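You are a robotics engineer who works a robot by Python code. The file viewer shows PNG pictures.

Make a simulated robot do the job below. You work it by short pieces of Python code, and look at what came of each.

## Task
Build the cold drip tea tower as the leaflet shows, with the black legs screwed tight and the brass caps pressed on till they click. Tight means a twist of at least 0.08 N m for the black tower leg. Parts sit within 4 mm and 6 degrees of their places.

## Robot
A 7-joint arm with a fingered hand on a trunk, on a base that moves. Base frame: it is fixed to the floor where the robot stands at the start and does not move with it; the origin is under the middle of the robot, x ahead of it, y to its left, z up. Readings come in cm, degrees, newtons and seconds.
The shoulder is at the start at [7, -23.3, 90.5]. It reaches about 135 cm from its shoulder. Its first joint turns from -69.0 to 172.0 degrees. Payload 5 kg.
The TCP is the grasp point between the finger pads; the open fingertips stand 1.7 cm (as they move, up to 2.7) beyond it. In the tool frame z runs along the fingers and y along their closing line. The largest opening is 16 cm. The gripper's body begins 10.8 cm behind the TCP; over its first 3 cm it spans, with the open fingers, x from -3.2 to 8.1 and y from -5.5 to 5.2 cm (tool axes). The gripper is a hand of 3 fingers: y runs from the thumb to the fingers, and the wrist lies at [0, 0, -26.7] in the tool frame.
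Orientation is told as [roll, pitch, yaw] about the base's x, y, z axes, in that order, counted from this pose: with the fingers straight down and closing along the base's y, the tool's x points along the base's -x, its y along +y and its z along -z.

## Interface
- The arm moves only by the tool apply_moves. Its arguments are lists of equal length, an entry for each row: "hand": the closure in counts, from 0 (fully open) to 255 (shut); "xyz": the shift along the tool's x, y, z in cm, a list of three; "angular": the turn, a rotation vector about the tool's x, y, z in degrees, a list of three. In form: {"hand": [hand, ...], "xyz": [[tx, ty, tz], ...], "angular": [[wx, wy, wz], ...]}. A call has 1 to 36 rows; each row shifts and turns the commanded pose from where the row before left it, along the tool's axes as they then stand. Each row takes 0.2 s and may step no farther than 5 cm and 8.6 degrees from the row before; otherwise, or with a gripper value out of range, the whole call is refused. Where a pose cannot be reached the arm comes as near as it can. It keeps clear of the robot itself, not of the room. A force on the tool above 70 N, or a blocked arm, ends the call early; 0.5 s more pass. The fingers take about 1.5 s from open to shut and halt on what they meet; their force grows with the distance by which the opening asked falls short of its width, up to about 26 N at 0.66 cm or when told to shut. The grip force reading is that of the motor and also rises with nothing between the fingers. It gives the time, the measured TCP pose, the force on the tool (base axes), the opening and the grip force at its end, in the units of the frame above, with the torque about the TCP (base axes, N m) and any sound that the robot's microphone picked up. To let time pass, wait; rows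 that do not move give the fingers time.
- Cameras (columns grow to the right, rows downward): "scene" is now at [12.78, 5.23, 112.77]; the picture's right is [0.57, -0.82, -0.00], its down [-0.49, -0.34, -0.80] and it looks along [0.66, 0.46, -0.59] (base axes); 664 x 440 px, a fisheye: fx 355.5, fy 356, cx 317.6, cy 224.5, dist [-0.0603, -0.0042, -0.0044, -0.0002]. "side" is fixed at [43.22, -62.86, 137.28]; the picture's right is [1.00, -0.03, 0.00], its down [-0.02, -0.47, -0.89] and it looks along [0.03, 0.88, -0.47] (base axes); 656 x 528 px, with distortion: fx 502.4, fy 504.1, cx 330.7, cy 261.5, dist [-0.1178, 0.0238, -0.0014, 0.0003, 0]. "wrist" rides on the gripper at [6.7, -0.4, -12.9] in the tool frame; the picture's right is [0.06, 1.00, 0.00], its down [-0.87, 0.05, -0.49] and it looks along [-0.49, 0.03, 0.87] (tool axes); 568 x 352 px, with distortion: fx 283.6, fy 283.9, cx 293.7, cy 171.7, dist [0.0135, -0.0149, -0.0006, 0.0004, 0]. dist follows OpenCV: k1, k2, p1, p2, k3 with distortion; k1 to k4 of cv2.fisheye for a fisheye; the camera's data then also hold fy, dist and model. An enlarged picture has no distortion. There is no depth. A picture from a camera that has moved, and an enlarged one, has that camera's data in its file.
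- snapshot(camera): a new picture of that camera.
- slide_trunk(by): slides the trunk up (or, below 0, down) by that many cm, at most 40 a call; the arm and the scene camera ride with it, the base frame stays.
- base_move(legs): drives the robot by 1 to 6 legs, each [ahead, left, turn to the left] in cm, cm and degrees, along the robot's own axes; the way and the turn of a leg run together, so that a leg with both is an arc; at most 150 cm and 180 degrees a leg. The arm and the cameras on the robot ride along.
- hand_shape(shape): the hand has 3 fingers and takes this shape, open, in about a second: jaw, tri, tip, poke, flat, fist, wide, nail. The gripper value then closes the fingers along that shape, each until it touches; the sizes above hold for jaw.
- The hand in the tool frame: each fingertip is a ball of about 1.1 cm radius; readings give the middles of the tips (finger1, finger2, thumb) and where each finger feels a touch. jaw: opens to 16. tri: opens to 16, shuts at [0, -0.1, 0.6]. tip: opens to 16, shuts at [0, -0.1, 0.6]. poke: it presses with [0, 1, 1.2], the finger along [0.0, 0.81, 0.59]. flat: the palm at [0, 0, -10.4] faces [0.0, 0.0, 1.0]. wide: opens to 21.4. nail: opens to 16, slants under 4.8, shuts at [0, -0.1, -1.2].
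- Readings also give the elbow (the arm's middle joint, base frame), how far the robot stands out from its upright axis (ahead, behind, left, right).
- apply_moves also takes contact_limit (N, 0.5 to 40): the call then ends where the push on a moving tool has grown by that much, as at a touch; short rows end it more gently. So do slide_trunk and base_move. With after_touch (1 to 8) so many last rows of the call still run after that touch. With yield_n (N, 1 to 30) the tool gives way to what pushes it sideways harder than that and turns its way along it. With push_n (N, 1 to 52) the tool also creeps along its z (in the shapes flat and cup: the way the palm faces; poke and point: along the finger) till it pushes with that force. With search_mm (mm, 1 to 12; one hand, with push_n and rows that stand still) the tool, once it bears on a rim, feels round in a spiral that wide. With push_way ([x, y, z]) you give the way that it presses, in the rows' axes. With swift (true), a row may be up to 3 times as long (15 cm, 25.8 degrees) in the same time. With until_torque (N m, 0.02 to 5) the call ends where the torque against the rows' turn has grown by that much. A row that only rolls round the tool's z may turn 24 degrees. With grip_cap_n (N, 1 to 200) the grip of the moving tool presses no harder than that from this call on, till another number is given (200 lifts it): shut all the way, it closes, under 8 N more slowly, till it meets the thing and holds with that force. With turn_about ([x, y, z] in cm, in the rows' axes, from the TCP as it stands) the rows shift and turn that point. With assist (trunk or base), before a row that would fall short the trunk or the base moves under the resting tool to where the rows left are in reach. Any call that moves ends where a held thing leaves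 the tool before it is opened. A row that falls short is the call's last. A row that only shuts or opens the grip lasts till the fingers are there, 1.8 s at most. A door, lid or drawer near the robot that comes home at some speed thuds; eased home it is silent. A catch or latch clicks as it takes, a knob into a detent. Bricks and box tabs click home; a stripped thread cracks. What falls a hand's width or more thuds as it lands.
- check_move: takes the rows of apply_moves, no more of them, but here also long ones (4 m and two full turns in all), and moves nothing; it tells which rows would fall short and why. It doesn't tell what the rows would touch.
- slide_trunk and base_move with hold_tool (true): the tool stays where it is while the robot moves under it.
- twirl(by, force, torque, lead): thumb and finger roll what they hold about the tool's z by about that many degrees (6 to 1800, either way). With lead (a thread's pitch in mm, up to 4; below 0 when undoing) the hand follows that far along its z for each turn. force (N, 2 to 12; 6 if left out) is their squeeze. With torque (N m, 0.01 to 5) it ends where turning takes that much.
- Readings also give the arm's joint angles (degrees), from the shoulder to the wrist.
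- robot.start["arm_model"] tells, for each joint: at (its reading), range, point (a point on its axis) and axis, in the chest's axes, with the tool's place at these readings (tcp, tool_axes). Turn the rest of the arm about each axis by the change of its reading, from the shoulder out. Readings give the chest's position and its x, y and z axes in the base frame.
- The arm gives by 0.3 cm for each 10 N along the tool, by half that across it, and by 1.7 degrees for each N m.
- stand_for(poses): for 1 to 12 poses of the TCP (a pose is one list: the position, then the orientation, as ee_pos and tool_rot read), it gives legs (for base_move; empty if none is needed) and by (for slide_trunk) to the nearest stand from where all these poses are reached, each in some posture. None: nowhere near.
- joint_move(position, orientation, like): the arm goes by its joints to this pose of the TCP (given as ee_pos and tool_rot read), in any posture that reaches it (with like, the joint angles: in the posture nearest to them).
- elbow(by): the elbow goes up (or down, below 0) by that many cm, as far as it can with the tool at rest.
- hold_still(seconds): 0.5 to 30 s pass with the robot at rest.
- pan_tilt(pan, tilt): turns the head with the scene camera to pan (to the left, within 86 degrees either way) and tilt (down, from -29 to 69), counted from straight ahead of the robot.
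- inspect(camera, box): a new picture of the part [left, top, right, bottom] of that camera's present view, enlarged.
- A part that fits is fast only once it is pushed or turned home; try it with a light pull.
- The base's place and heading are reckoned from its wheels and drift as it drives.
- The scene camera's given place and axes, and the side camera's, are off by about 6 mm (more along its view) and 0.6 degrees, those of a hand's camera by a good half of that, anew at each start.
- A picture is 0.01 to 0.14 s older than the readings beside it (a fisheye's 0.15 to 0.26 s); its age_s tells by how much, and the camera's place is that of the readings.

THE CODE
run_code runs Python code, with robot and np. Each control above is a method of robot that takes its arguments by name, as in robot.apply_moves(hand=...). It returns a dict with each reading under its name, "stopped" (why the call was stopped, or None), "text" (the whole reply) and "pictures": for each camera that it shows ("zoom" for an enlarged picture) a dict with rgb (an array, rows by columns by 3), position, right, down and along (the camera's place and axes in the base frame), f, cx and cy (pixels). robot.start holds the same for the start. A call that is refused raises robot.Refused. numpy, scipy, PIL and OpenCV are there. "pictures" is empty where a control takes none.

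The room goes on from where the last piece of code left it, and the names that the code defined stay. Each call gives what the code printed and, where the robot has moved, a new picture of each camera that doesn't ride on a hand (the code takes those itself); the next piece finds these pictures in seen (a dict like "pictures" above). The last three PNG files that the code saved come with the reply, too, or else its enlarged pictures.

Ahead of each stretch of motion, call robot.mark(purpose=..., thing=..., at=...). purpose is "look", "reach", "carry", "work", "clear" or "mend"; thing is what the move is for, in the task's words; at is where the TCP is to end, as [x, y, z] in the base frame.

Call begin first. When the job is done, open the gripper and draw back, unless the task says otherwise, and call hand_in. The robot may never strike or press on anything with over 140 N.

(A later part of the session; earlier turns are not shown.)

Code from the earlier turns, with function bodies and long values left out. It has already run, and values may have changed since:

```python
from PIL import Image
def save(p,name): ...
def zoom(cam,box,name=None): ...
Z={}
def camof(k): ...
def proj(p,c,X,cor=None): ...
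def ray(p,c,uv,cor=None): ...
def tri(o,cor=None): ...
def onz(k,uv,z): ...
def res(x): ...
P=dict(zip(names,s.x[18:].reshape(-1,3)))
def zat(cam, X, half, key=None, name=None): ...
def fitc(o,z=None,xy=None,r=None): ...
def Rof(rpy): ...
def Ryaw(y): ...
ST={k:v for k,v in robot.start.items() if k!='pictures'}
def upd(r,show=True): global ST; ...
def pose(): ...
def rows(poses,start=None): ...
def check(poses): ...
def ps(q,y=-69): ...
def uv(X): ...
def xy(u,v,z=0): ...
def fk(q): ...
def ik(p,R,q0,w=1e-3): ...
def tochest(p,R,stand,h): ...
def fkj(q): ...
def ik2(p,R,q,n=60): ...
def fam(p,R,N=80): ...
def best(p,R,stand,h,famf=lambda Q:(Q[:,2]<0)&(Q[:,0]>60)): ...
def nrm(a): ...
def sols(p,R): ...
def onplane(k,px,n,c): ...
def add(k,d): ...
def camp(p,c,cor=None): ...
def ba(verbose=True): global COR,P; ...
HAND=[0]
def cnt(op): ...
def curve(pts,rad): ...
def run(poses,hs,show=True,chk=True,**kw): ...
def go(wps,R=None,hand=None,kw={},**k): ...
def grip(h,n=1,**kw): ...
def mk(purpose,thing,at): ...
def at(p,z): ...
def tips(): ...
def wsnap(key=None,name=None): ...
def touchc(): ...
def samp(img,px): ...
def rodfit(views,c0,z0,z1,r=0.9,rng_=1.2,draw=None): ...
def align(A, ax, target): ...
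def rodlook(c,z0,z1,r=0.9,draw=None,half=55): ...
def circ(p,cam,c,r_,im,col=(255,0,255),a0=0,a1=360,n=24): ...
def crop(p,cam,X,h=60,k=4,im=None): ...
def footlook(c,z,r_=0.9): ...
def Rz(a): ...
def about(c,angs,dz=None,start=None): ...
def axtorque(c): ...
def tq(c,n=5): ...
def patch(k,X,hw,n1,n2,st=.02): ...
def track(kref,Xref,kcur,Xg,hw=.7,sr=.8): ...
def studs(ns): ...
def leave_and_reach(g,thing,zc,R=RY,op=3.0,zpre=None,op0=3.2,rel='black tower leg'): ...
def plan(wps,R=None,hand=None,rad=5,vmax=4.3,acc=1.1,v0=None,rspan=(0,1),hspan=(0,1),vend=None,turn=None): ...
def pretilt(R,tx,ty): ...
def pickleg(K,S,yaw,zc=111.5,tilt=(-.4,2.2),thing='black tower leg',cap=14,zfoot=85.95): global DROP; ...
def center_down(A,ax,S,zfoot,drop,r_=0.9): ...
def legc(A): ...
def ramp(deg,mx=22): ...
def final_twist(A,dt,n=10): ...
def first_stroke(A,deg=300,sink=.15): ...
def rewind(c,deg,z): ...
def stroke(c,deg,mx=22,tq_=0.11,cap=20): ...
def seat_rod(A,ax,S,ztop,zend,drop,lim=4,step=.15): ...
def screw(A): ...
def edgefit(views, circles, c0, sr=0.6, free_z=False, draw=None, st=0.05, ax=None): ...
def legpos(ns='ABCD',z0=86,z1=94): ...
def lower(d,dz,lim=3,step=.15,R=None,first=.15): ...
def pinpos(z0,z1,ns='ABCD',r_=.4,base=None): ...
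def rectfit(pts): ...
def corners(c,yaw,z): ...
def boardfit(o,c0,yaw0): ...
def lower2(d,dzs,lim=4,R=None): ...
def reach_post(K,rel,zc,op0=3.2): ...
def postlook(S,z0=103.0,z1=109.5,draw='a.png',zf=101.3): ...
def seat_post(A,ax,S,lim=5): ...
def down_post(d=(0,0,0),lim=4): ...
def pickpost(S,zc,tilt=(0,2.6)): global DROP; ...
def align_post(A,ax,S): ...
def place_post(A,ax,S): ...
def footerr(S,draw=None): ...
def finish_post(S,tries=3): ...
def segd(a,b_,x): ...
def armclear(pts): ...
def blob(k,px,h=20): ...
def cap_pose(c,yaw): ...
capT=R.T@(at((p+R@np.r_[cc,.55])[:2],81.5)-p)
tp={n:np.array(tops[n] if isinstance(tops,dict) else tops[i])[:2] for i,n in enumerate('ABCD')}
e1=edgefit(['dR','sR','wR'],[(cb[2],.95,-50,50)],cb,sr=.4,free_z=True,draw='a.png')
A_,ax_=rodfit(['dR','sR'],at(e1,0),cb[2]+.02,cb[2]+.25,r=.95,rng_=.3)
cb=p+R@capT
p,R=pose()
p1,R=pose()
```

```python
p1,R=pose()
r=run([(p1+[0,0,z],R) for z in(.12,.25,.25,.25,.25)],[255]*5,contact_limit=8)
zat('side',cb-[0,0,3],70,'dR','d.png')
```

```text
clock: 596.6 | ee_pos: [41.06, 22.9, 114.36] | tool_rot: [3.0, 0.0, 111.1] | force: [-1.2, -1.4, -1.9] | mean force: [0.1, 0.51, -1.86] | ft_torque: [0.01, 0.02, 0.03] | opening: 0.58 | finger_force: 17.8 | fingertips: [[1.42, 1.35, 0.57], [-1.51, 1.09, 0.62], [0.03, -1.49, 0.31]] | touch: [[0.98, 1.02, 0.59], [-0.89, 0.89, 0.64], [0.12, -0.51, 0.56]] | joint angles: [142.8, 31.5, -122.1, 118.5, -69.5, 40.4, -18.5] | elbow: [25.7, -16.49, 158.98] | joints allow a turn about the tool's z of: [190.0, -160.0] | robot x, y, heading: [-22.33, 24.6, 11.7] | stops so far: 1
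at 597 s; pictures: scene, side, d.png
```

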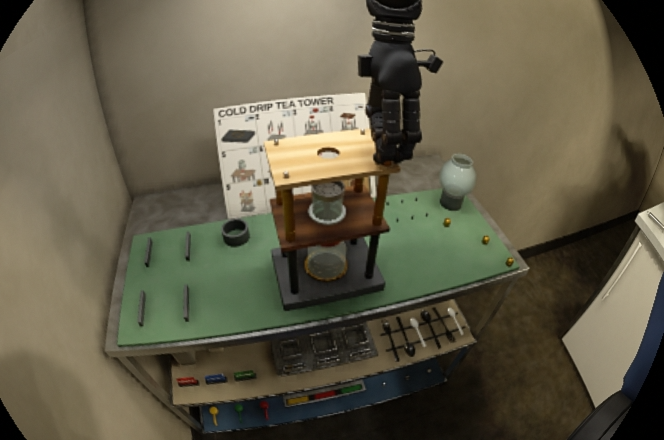

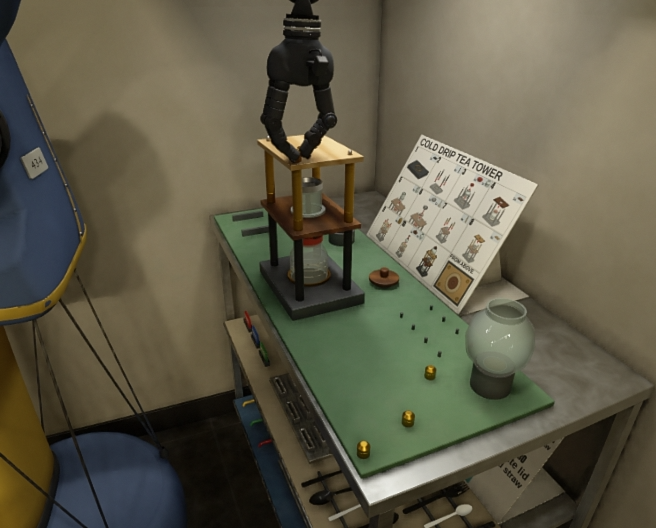

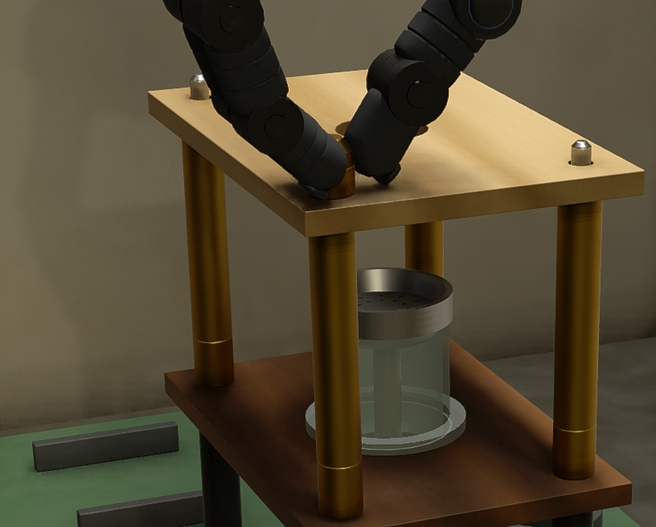

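```python
CP={}
for n in('cap3','cap2','cap1'):
    c=at(P[n],82.3);zat('side',c,55,'dR');zat('scene',c,55,'sR')
    A_,ax_=rodfit(['dR','sR'],c,81.7,82.7,r=.93,rng_=.6,draw=n+'.png');CP[n]=A_+ax_*.5
    e=edgefit(['dR','sR'],[(81.5,.95,-80,80),(83.42,.48)],c,sr=.6)
    print(n,P[n],CP[n],ax_,e)
```

```text
cap3 [ 50.26 -13.99  83.35] [ 50.25 -13.97  82.2 ] [0.   0.02 1.  ] [ 50.26 -14.09   0.  ]
cap2 [57.46 -8.37 83.36] [57.48 -8.31 82.2 ] [ 0.01 -0.01  1.  ] [57.47 -8.36  0.  ]
cap1 [62.94  2.03 83.41] [62.96  2.07 82.2 ] [ 0.01 -0.    1.  ] [62.99  2.05  0.  ]
at 597 s; pictures: cap3.png, cap2.png, cap1.png
```

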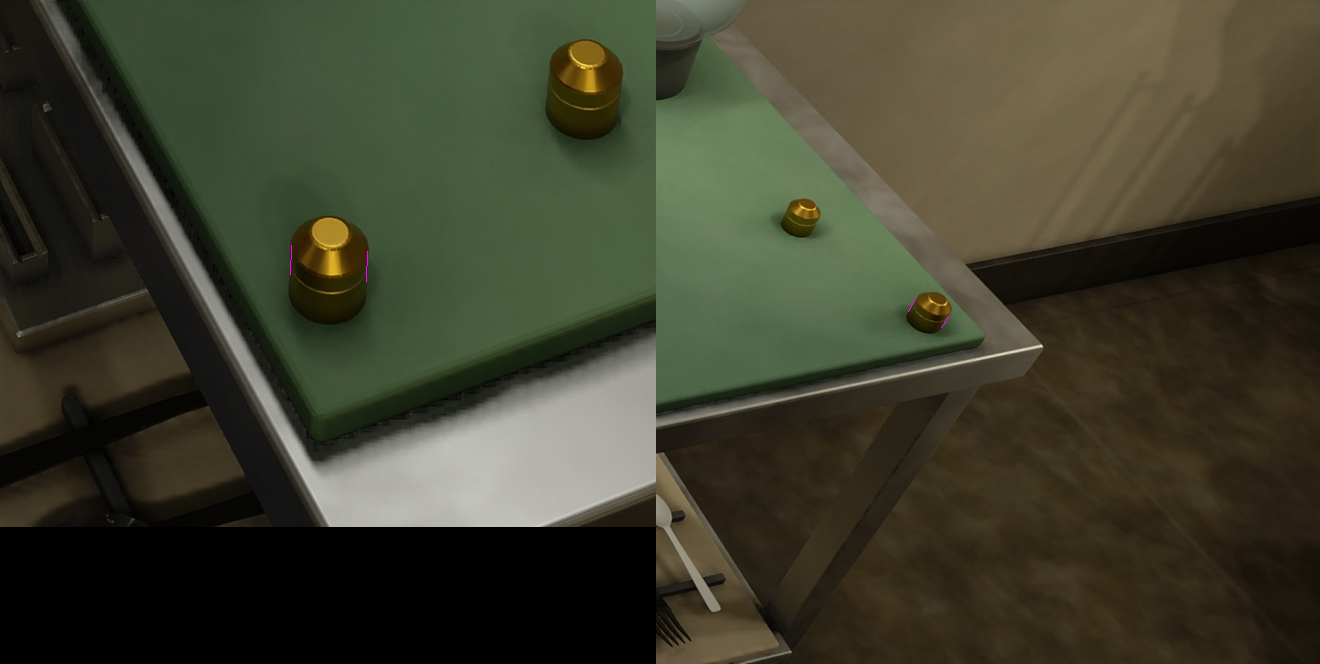

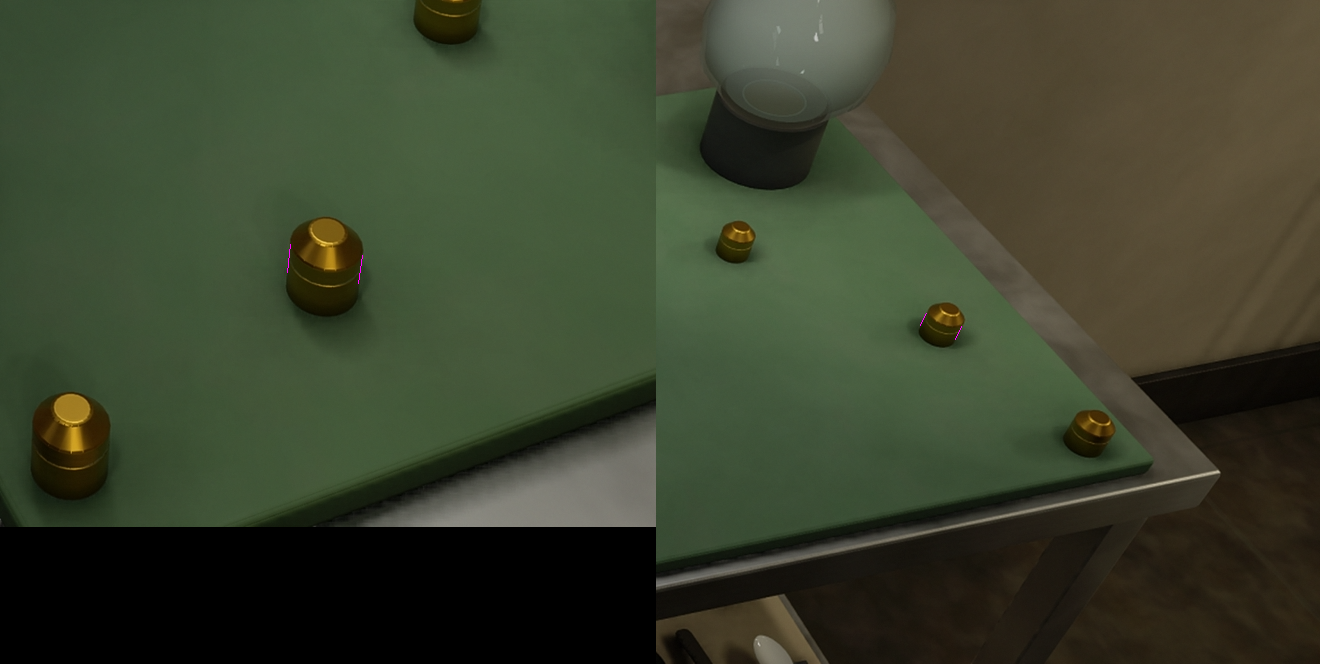

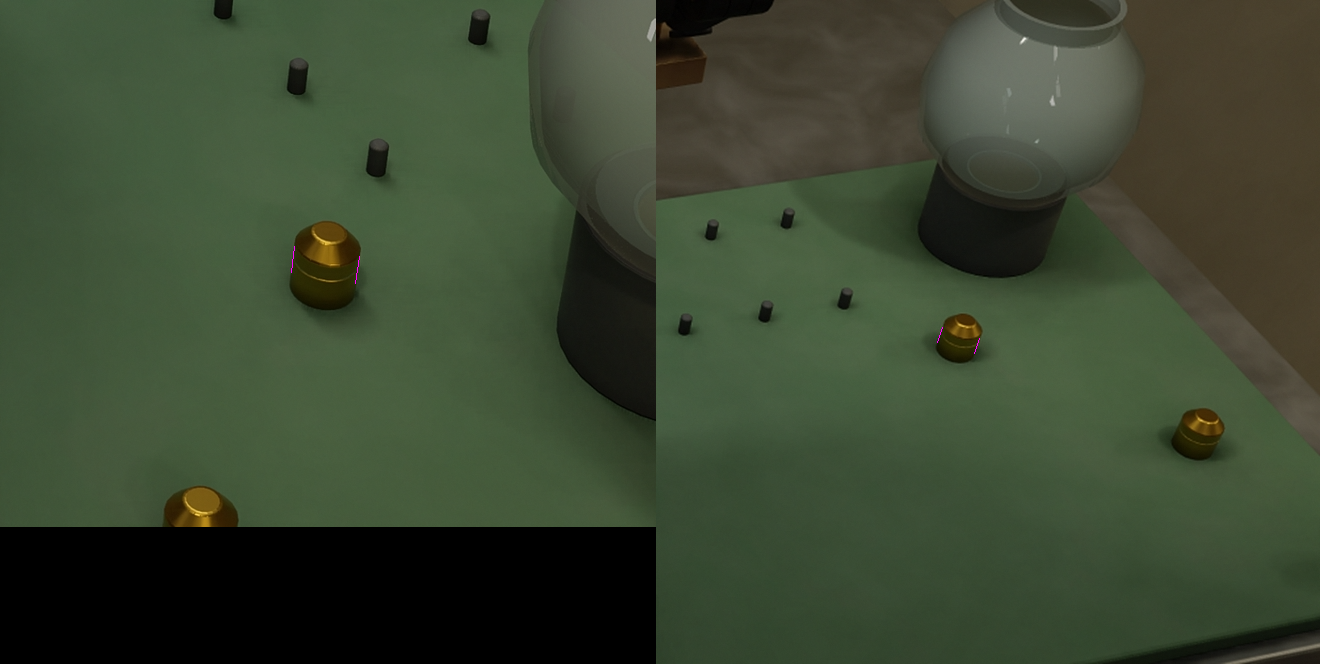

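```python
def letgo(thing,op,dz=0,up=5):
    p,R=pose();mk('clear',thing,p+[0,0,up]);h0=HAND[0];h1=cnt(op)
    ps=([(p-[0,0,dz],R)] if dz else [])+[(p-[0,0,dz],R)]*2
    hs=([h0] if dz else [])+[h1,h1]
    return run(ps,hs,chk=False)
def getcap(n,yaw=111,via=None,rspan=(0,1)):
    p,R=pose();g,Q=cap_pose(CP[n],yaw);g=g+[0,0,.04]
    mk('reach','brass cap',g)
    r=go([p+[0,0,5]]+via+[g+[0,0,9],g+[0,0,2.6]],Q,rad=6,vend=.9,rspan=rspan)
    return r,g,Q
letgo('brass cap',3.0,dz=.2)
p,R=pose()
r,g,Q=getcap('cap3',via=[at(p+[2,-11,0],118)])
wsnap('wR','w.png');zat('wrist',CP['cap3'],50,'wR');print(edgefit(['wR'],[(83.42,.48),(82.97,.95)],CP['cap3'],sr=.4),CP['cap3'])
```

```text
clock: 598.1 | ee_pos: [41.1, 23.02, 114.14] | tool_rot: [3.0, 0.1, 111.2] | force: [-0.8, 0.1, -0.6] | mean force: [0.11, -0.11, -0.04] | ft_torque: [-0.03, -0.02, 0.0] | opening: 3.13 | finger_force: 0.1 | fingertips: [[1.54, 2.61, 0.57], [-1.51, 2.61, 0.6], [0.03, -2.68, 0.5]] | joint angles: [142.7, 31.5, -122.1, 118.5, -69.5, 40.2, -18.5] | elbow: [25.68, -16.28, 158.85] | joints allow a turn about the tool's z of: [190.0, -160.0] | robot x, y, heading: [-22.33, 24.6, 11.7] | stops so far: 1
clock: 601.9 | ee_pos: [50.54, -13.85, 85.92] | tool_rot: [3.2, 0.1, 111.1] | force: [-0.1, -0.1, 0.2] | ft_torque: [-0.02, 0.01, -0.01] | opening: 3.12 | finger_force: 0.1 | fingertips: [[1.54, 2.61, 0.57], [-1.51, 2.61, 0.6], [0.03, -2.68, 0.5]] | joint angles: [128.1, 64.3, -138.6, 111.5, -74.7, 10.8, -57.8] | elbow: [21.76, -40.33, 135.0] | joints allow a turn about the tool's z of: [230.0, -110.0] | robot x, y, heading: [-22.34, 24.6, 11.7] | stops so far: 1
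[ 50.17 -13.97   0.  ] [ 50.25 -13.97  82.2 ]
at 602 s; pictures: scene, side, w.png
```

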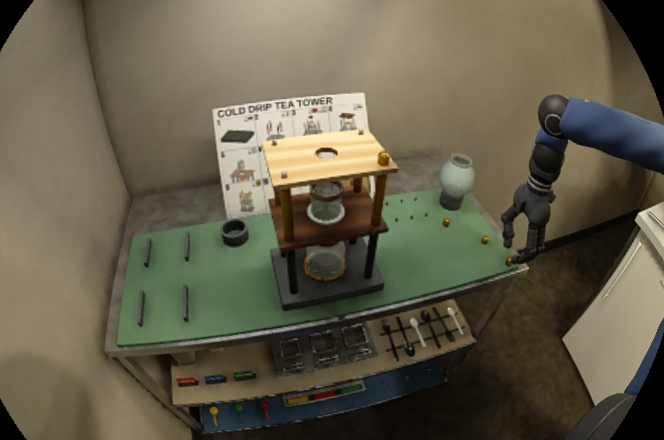

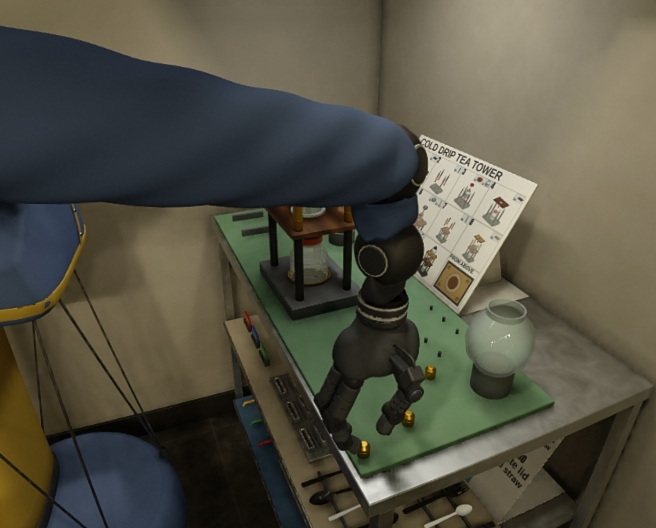

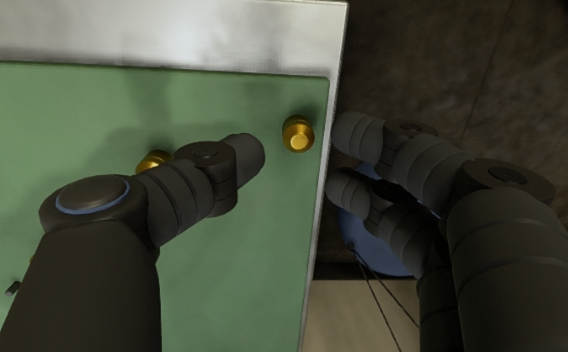

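```python
def takecap(g,Q):
    global capT
    r=go([g],Q,vmax=1.2,v0=.7,kw=dict(contact_limit=5))
    if r['stopped']: raise RuntimeError('stopped')
    r=grip(255,2,grip_cap_n=18)
    if len(ST.get('touch',[]))!=3: raise RuntimeError('touch')
    p,R=pose();cc,rr=touchc();print(cc,rr);capT=R.T@(at((p+R@np.r_[cc,.55])[:2],81.5)-p);print(capT)
def carrycap(n,via,yaw=111,rspan=(0,1)):
    p,R=pose();Qp=pretilt(Ryaw(yaw),0,3.0);hov=at(tp[n],114.4)-Qp@capT
    mk('carry','brass cap',at(tp[n],112.22)-Qp@capT)
    return go([p+[0,0,7]]+via+[at(hov,120),hov],Qp,rad=6,rspan=rspan)
def lookcap(n):
    p,R=pose();cb=p+R@capT;print('kin',cb)
    zat('wrist',cb,48,'wR');zat('side',cb,55,'dR');zat('scene',cb,55,'sR')
    A_,ax_=rodfit(['dR','sR'],at(tp[n],0),112.35,112.9,r=.4,rng_=.4);pin=A_+ax_*.27;print('pin',pin,tp[n])
    A_,ax_=rodfit(['dR','sR'],cb,cb[2]+.02,cb[2]+.25,r=.95,rng_=.3);print('cap',A_+ax_*.1)
    ims=[]
    for k,cam in(('dR','side'),('sR','scene')):
        im=np.clip(Z[k]['rgb']*1.8,0,255).astype(np.uint8).copy();circ(Z[k],cam,at(tp[n],cb[2]),.95,im);ims.append(crop(Z[k],cam,cb-[0,0,.4],75,5,im))
    Image.fromarray(np.concatenate(ims,1)).save('a.png');save(Z['wR'],'w.png')
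    return cb,pin,A_+ax_*.1
takecap(g+[-.05,0,0],Q)
p,R=pose()
r=carrycap('A',[np.array([41,8,120.])])
cb,pin,cm=lookcap('A')
```

```text
clock: 603.3 | ee_pos: [50.55, -13.81, 83.51] | tool_rot: [3.0, 0.1, 111.1] | force: [-0.4, 0.4, -0.6] | ft_torque: [0.03, 0.01, -0.01] | opening: 3.12 | finger_force: 0.0 | fingertips: [[1.54, 2.61, 0.57], [-1.51, 2.61, 0.6], [0.03, -2.68, 0.5]] | joint angles: [123.4, 65.4, -135.2, 111.1, -74.8, 8.5, -58.1] | elbow: [22.13, -40.74, 132.66] | joints allow a turn about the tool's z of: [230.0, -110.0] | robot x, y, heading: [-22.33, 24.6, 11.7] | stops so far: 1
clock: 605.0 | ee_pos: [50.53, -13.83, 83.55] | tool_rot: [3.0, 0.1, 111.1] | force: [0.6, -0.6, 1.3] | mean force: [0.09, 0.11, 0.18] | ft_torque: [-0.02, -0.01, 0.0] | opening: 0.56 | finger_force: 13.0 | fingertips: [[1.45, 1.29, 0.49], [-1.5, 1.45, 0.63], [0.03, -1.31, 0.38]] | touch: [[0.76, 0.97, 0.84], [-0.92, 1.06, 0.76], [-0.02, -0.48, 0.66]] | joint angles: [123.5, 65.4, -135.2, 111.1, -74.8, 8.5, -58.1] | elbow: [22.0, -41.11, 132.66] | joints allow a turn about the tool's z of: [230.0, -110.0] | robot x, y, heading: [-22.33, 24.6, 11.7] | stops so far: 1
[-0.11  0.5 ] 0.9857468457604391
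[-0.11  0.42  2.07]
clock: 609.9 | ee_pos: [35.27, 37.81, 116.66] | tool_rot: [3.2, -0.1, 110.6] | force: [0.5, 0.9, 0.3] | ft_torque: [-0.04, 0.01, -0.03] | opening: 0.04 | finger_force: 4.5 | fingertips: [[1.45, 0.64, 0.47], [-1.55, 1.29, 0.77], [0.01, -0.76, 0.36]] | touch: [[0.93, 0.58, 1.3], [-0.88, 1.11, 1.66], [0.17, -0.01, 1.01]] | joint angles: [140.2, 19.4, -112.6, 114.8, -65.8, 43.8, -4.1] | elbow: [27.41, -4.34, 161.63] | joints allow a turn about the tool's z of: [180.0, -180.0] | robot x, y, heading: [-22.34, 24.6, 11.8] | stops so far: 1
kin [ 34.73  37.73 114.61]
pin [ 34.55  37.7  112.62] [34.57 37.68]
cap [ 34.46  37.57 114.73]
at 610 s; pictures: scene, side, a.png, w.png
```

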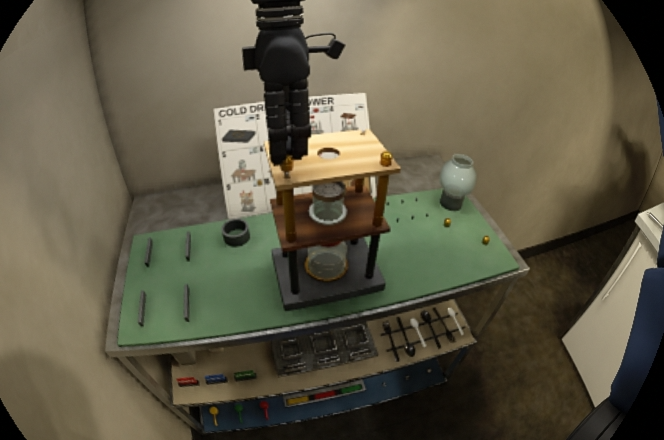

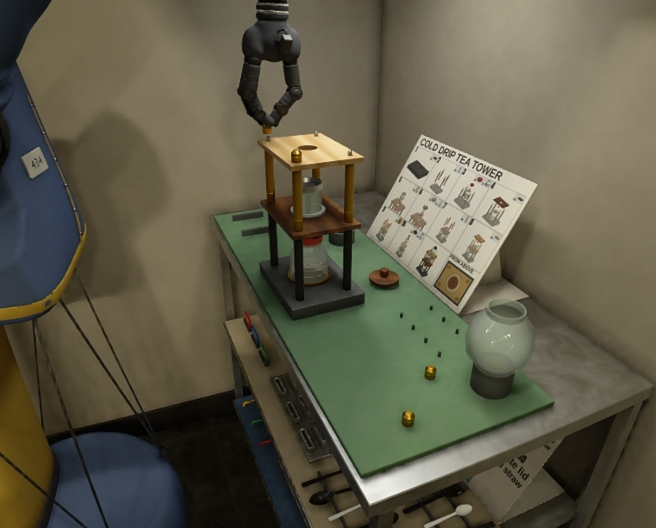

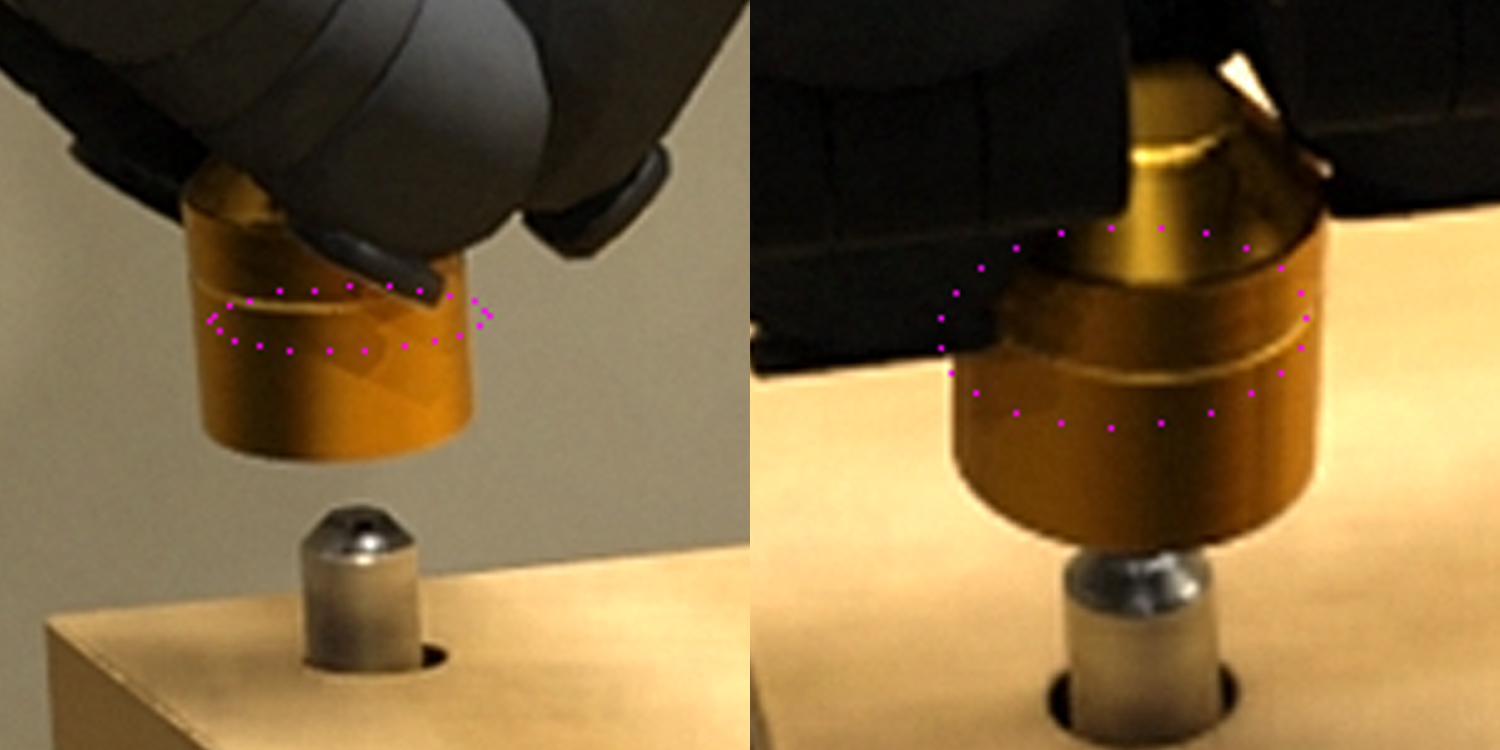

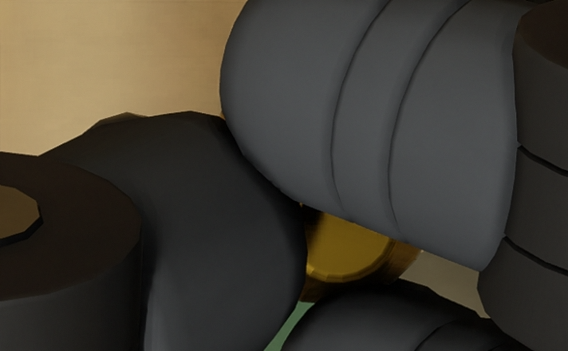

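```python
r=lower2([.10,.04],[.15,.4,.65,.85,1.05,1.25,1.45,1.6,1.75],lim=6)
zat('side',at(tp['A'],113),55,'dR');zat('scene',at(tp['A'],113),55,'sR')
def seat(n):
    ims=[]
    for k,cam in(('dR','side'),('sR','scene')):
        zat(cam,at(tp[n],113),55,k)
        im=np.clip(Z[k]['rgb']*1.8,0,255).astype(np.uint8).copy();circ(Z[k],cam,at(tp[n],112.22),.95,im);ims.append(crop(Z[k],cam,at(tp[n],113.2),75,5,im))
    Image.fromarray(np.concatenate(ims,1)).save('a.png')
seat('A')
```

```text
clock: 612.1 | ee_pos: [35.34, 37.63, 114.95] | tool_rot: [3.2, -0.1, 110.6] | force: [0.0, 1.0, 2.4] | ft_torque: [-0.06, 0.0, -0.01] | opening: 0.04 | finger_force: 4.6 | fingertips: [[1.45, 0.64, 0.47], [-1.55, 1.29, 0.77], [0.01, -0.76, 0.36]] | touch: [[0.78, 0.63, 1.27], [-0.89, 1.02, 1.61], [0.11, 0.04, 0.92]] | joint angles: [139.4, 19.3, -113.3, 115.6, -64.6, 42.4, -3.2] | elbow: [28.0, -4.44, 160.72] | joints allow a turn about the tool's z of: [170.0, -180.0] | robot x, y, heading: [-22.33, 24.6, 11.7] | heard: snap | stops so far: 1
at 612 s; pictures: scene, side, a.png
```

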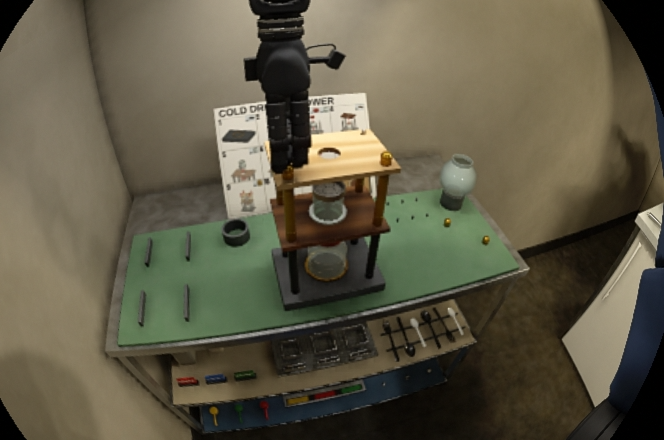

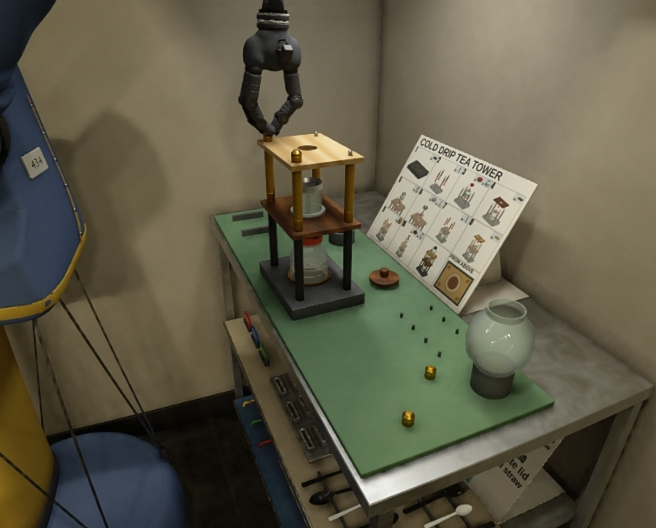

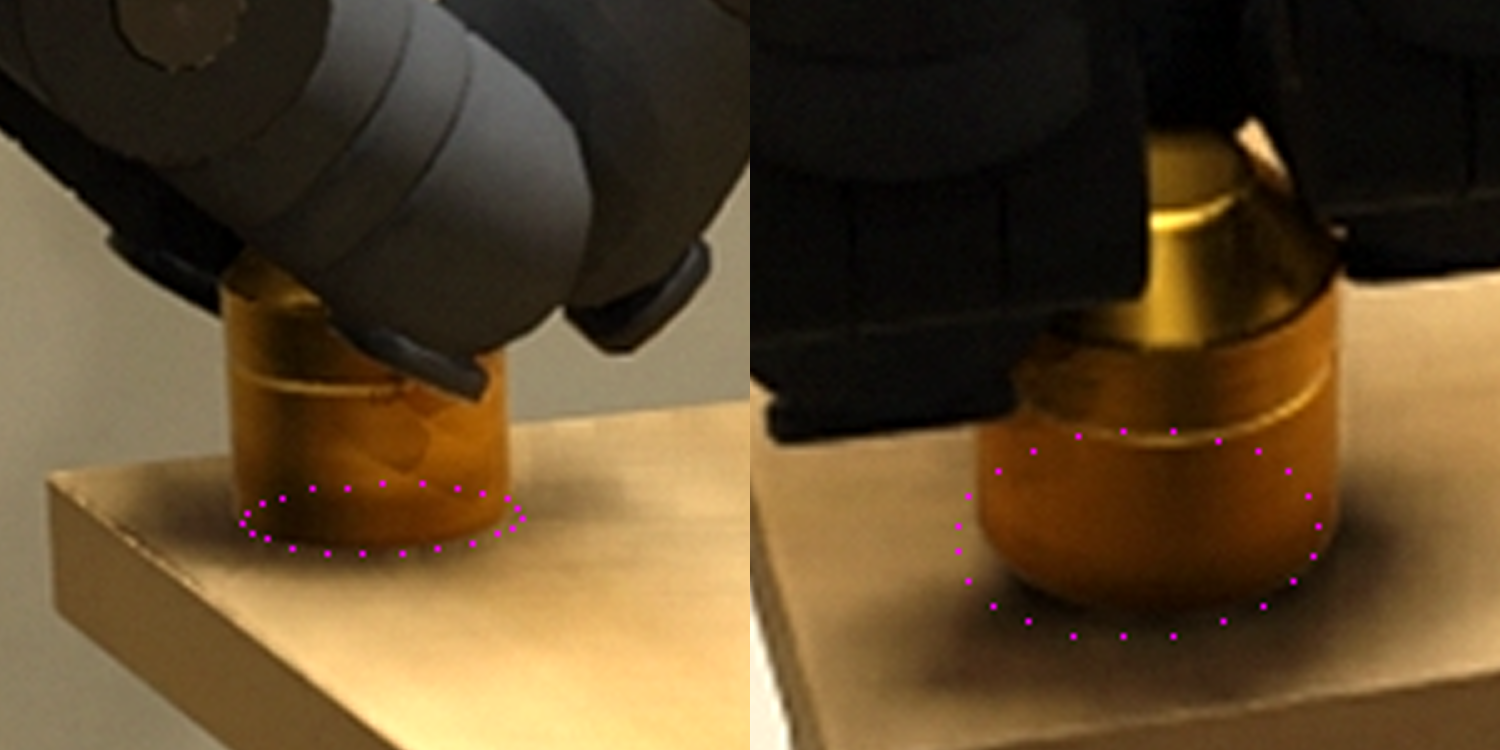

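```python
p,R=pose();mk('work','brass cap',p)
r=grip(255,3,push_n=8)
seat('A');im1=np.array(Image.open('a.png'));seat('D');im2=np.array(Image.open('a.png'));Image.fromarray(np.concatenate([im1,im2],0)).save('a.png')
```

```text
clock: 612.8 | ee_pos: [35.37, 37.66, 114.92] | tool_rot: [3.2, -0.1, 110.6] | force: [-0.1, 0.3, 7.3] | mean force: [0.34, 0.04, 5.61] | ft_torque: [-0.03, 0.03, -0.05] | opening: 0.04 | finger_force: 5.0 | fingertips: [[1.45, 0.64, 0.47], [-1.51, 1.31, 0.52], [0.01, -0.76, 0.36]] | touch: [[0.81, 0.64, 1.15], [-0.88, 1.1, 1.5], [0.11, -0.04, 0.97]] | joint angles: [139.3, 19.3, -113.3, 115.5, -64.6, 42.3, -3.2] | elbow: [28.52, -4.09, 160.98] | joints allow a turn about the tool's z of: [180.0, -180.0] | robot x, y, heading: [-22.33, 24.6, 11.7] | stops so far: 1
at 613 s; pictures: scene, side, a.png
```

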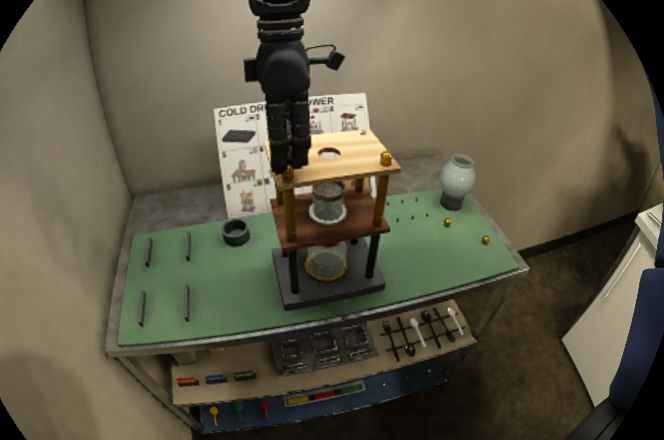

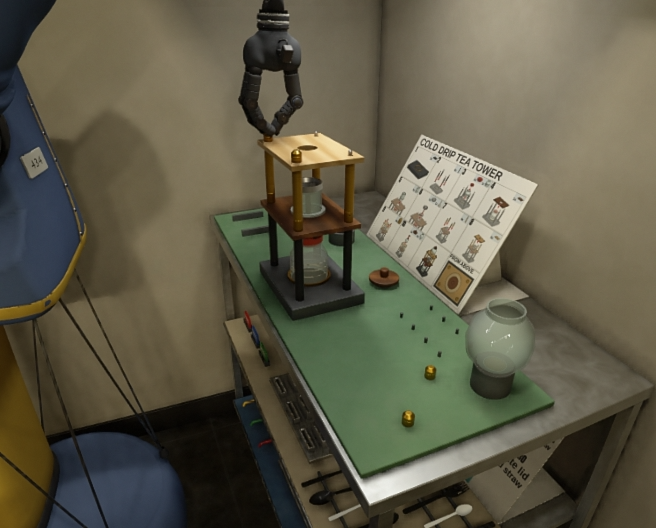

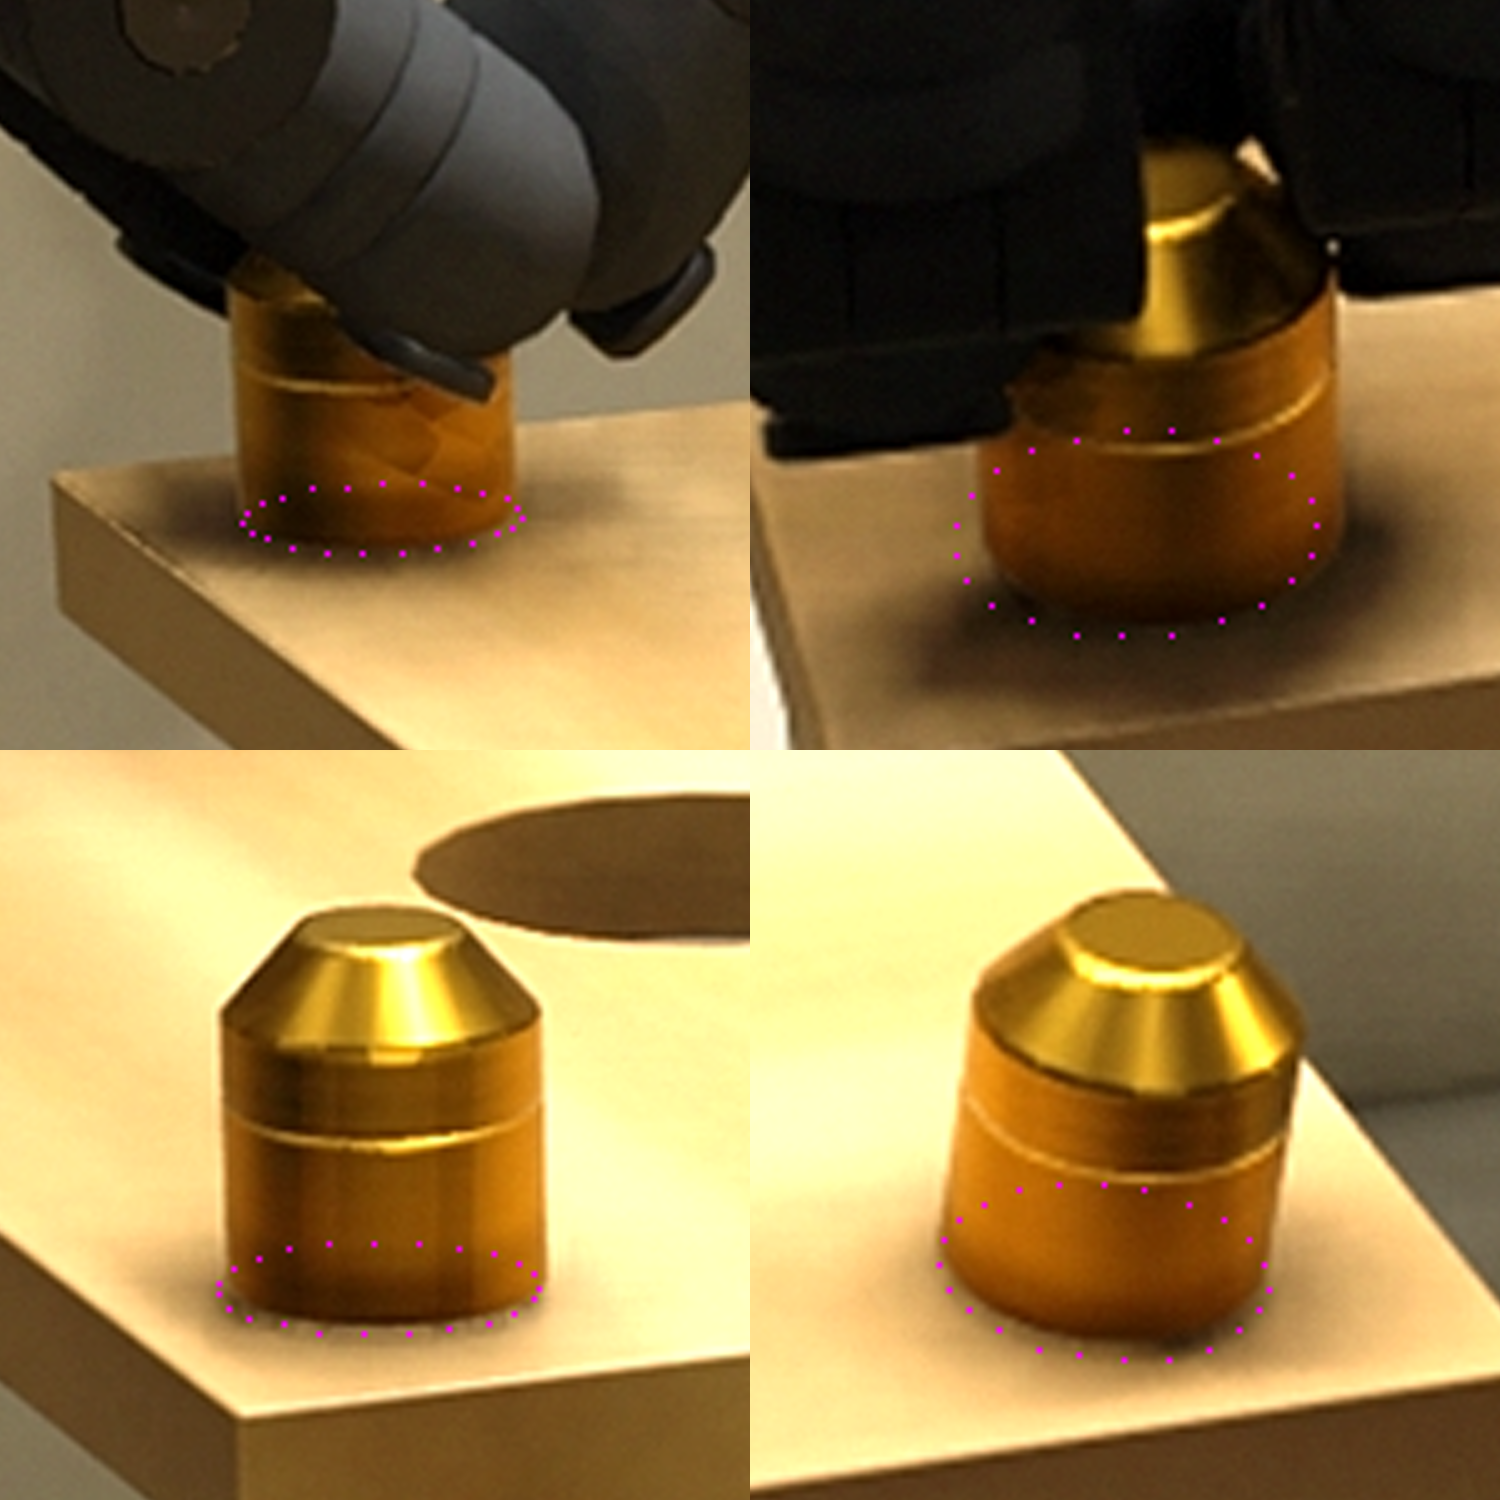

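```python
letgo('brass cap',3.0)
def getcap(n,yaw=111,via=None,rspan=(0,1)):
    p,R=pose();g,Q=cap_pose(CP[n],yaw);g[2]=83.15
    mk('reach','brass cap',g)
    r=go([at(p,120)]+via+[g+[0,0,10],g+[0,0,2.6]],Q,rad=6,vend=.9,rspan=rspan)
    return r,g,Q
r,g,Q=getcap('cap2',via=[np.array([45,9,120.])])
wsnap('wR','w.png');zat('wrist',CP['cap2'],50,'wR');print(edgefit(['wR'],[(83.42,.48),(82.97,.95)],CP['cap2'],sr=.4),CP['cap2'])
```

```text
clock: 614.9 | ee_pos: [35.41, 37.79, 114.92] | tool_rot: [3.1, -0.2, 110.6] | force: [0.4, -0.4, 0.4] | mean force: [0.2, -0.08, 0.16] | ft_torque: [-0.01, 0.03, -0.03] | opening: 3.05 | finger_force: 0.0 | fingertips: [[1.5, 2.6, 0.59], [-1.52, 2.66, 0.62], [0.04, -2.67, 0.49]] | joint angles: [139.3, 19.4, -113.3, 115.5, -64.6, 42.3, -3.3] | elbow: [28.11, -4.12, 160.59] | joints allow a turn about the tool's z of: [180.0, -180.0] | robot x, y, heading: [-22.33, 24.6, 11.7] | stops so far: 1
clock: 620.1 | ee_pos: [58.1, -8.06, 85.3] | tool_rot: [3.0, -0.3, 111.1] | force: [0.6, -0.9, -0.1] | ft_torque: [0.01, -0.03, 0.0] | opening: 3.01 | finger_force: 0.1 | fingertips: [[1.5, 2.6, 0.59], [-1.52, 2.66, 0.62], [0.04, -2.67, 0.49]] | joint angles: [119.8, 55.5, -132.6, 102.2, -72.1, 13.9, -57.1] | elbow: [28.85, -34.18, 135.24] | joints allow a turn about the tool's z of: [230.0, -110.0] | robot x, y, heading: [-22.33, 24.6, 11.7] | stops so far: 1
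[57.41 -8.31  0.  ] [57.48 -8.31 82.2 ]
at 620 s; pictures: scene, side, w.png
```

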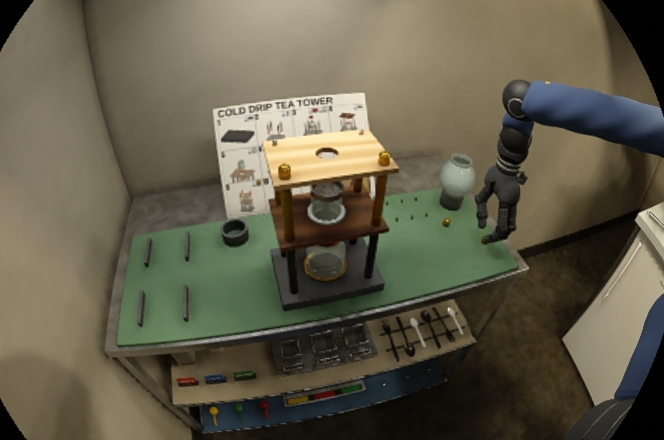

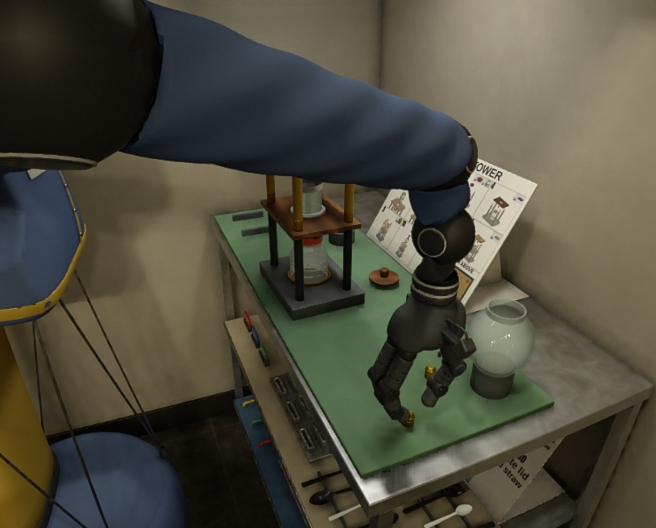

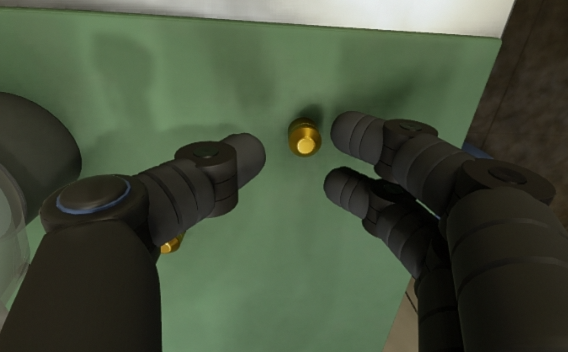

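```python
g=g+[-.05,0,.03]
r=go([g],Q,vmax=1.0,v0=.6,kw=dict(contact_limit=3))
def closecap():
    global capT
    r=grip(255,2,grip_cap_n=16)
    p,R=pose();cc,rr=touchc();print(cc,rr,(p+np.array(ST['touch'])@R.T)[:,2]);capT=R.T@(at((p+R@np.r_[cc,.55])[:2],81.5)-p);print(capT)
if pose()[0][2]<83.33: closecap()
```

```text
clock: 621.4 | ee_pos: [57.78, -8.34, 83.24] | tool_rot: [2.6, 0.2, 111.2] | force: [0.4, 0.6, 0.6] | ft_torque: [0.0, 0.0, 0.03] | opening: 3.01 | finger_force: 0.1 | fingertips: [[1.5, 2.6, 0.59], [-1.52, 2.66, 0.62], [0.04, -2.67, 0.49]] | joint angles: [118.1, 55.9, -132.7, 102.7, -70.9, 11.8, -56.6] | elbow: [29.13, -34.36, 134.27] | joints allow a turn about the tool's z of: [230.0, -110.0] | robot x, y, heading: [-22.33, 24.6, 11.7] | stops so far: 1
clock: 623.3 | ee_pos: [57.78, -8.34, 83.27] | tool_rot: [2.6, 0.2, 111.2] | force: [1.1, -0.3, 0.2] | mean force: [0.19, 0.16, 0.08] | ft_torque: [-0.01, -0.01, -0.02] | opening: 0.75 | finger_force: 13.2 | fingertips: [[1.57, 1.26, 0.61], [-1.44, 1.51, 0.49], [0.07, -1.36, 0.37]] | touch: [[0.8, 0.9, 0.54], [-0.92, 0.99, 0.64], [-0.04, -0.5, 0.51]] | joint angles: [118.1, 55.9, -132.7, 102.7, -70.8, 11.8, -56.6] | elbow: [29.13, -34.36, 134.27] | joints allow a turn about the tool's z of: [230.0, -110.0] | robot x, y, heading: [-22.33, 24.6, 11.7] | stops so far: 1
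[-0.08  0.48] 0.9796482749470792 [82.77 82.67 82.74]
[-0.09  0.42  1.79]
at 623 s; pictures: scene, side
```

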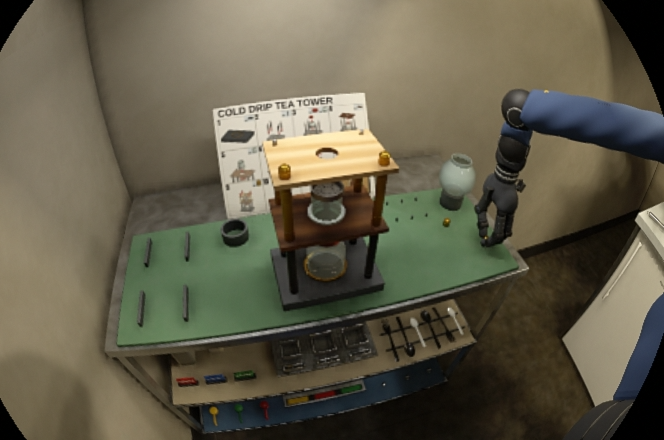

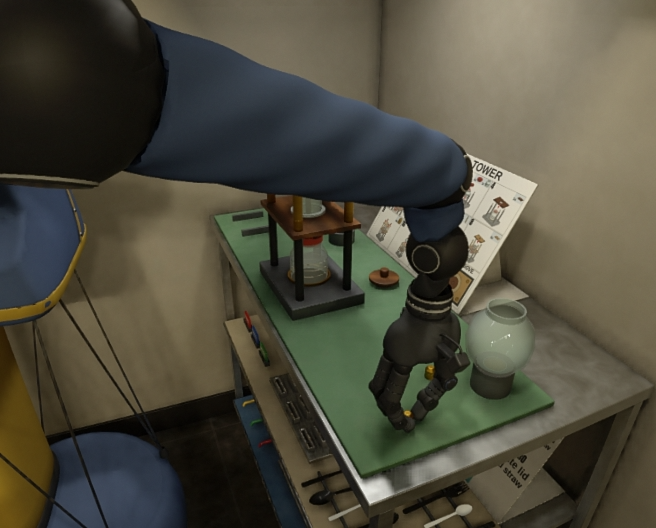

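```python
r=carrycap('B',[np.array([49,11,120.])])
cb,pin,cm=lookcap('B')
```

```text
clock: 625.4 | ee_pos: [54.82, -1.35, 100.81] | tool_rot: [2.5, 0.1, 111.0] | force: [-0.2, -0.4, 0.1] | ft_torque: [0.01, -0.01, -0.03] | opening: 0.0 | finger_force: 13.2 | fingertips: [[1.48, 0.8, 0.55], [-1.5, 0.79, 0.64], [0.01, -0.69, 0.45]] | joint angles: [132.6, 50.8, -130.8, 108.3, -79.0, 23.4, -49.4] | elbow: [26.79, -31.49, 144.53] | joints allow a turn about the tool's z of: [220.0, -120.0] | robot x, y, heading: [-22.33, 24.59, 11.8] | heard: thud | stops so far: 1 | stopped in row 8: the held thing left the tool; the commanded pose is now the measured one
kin [54.32 -1.45 99.04]
pin [ 44.01  41.46 112.59] [44.22 41.58]
cap [54.29 -1.43 99.13]
at 629 s; pictures: scene, side, a.png, w.png
```

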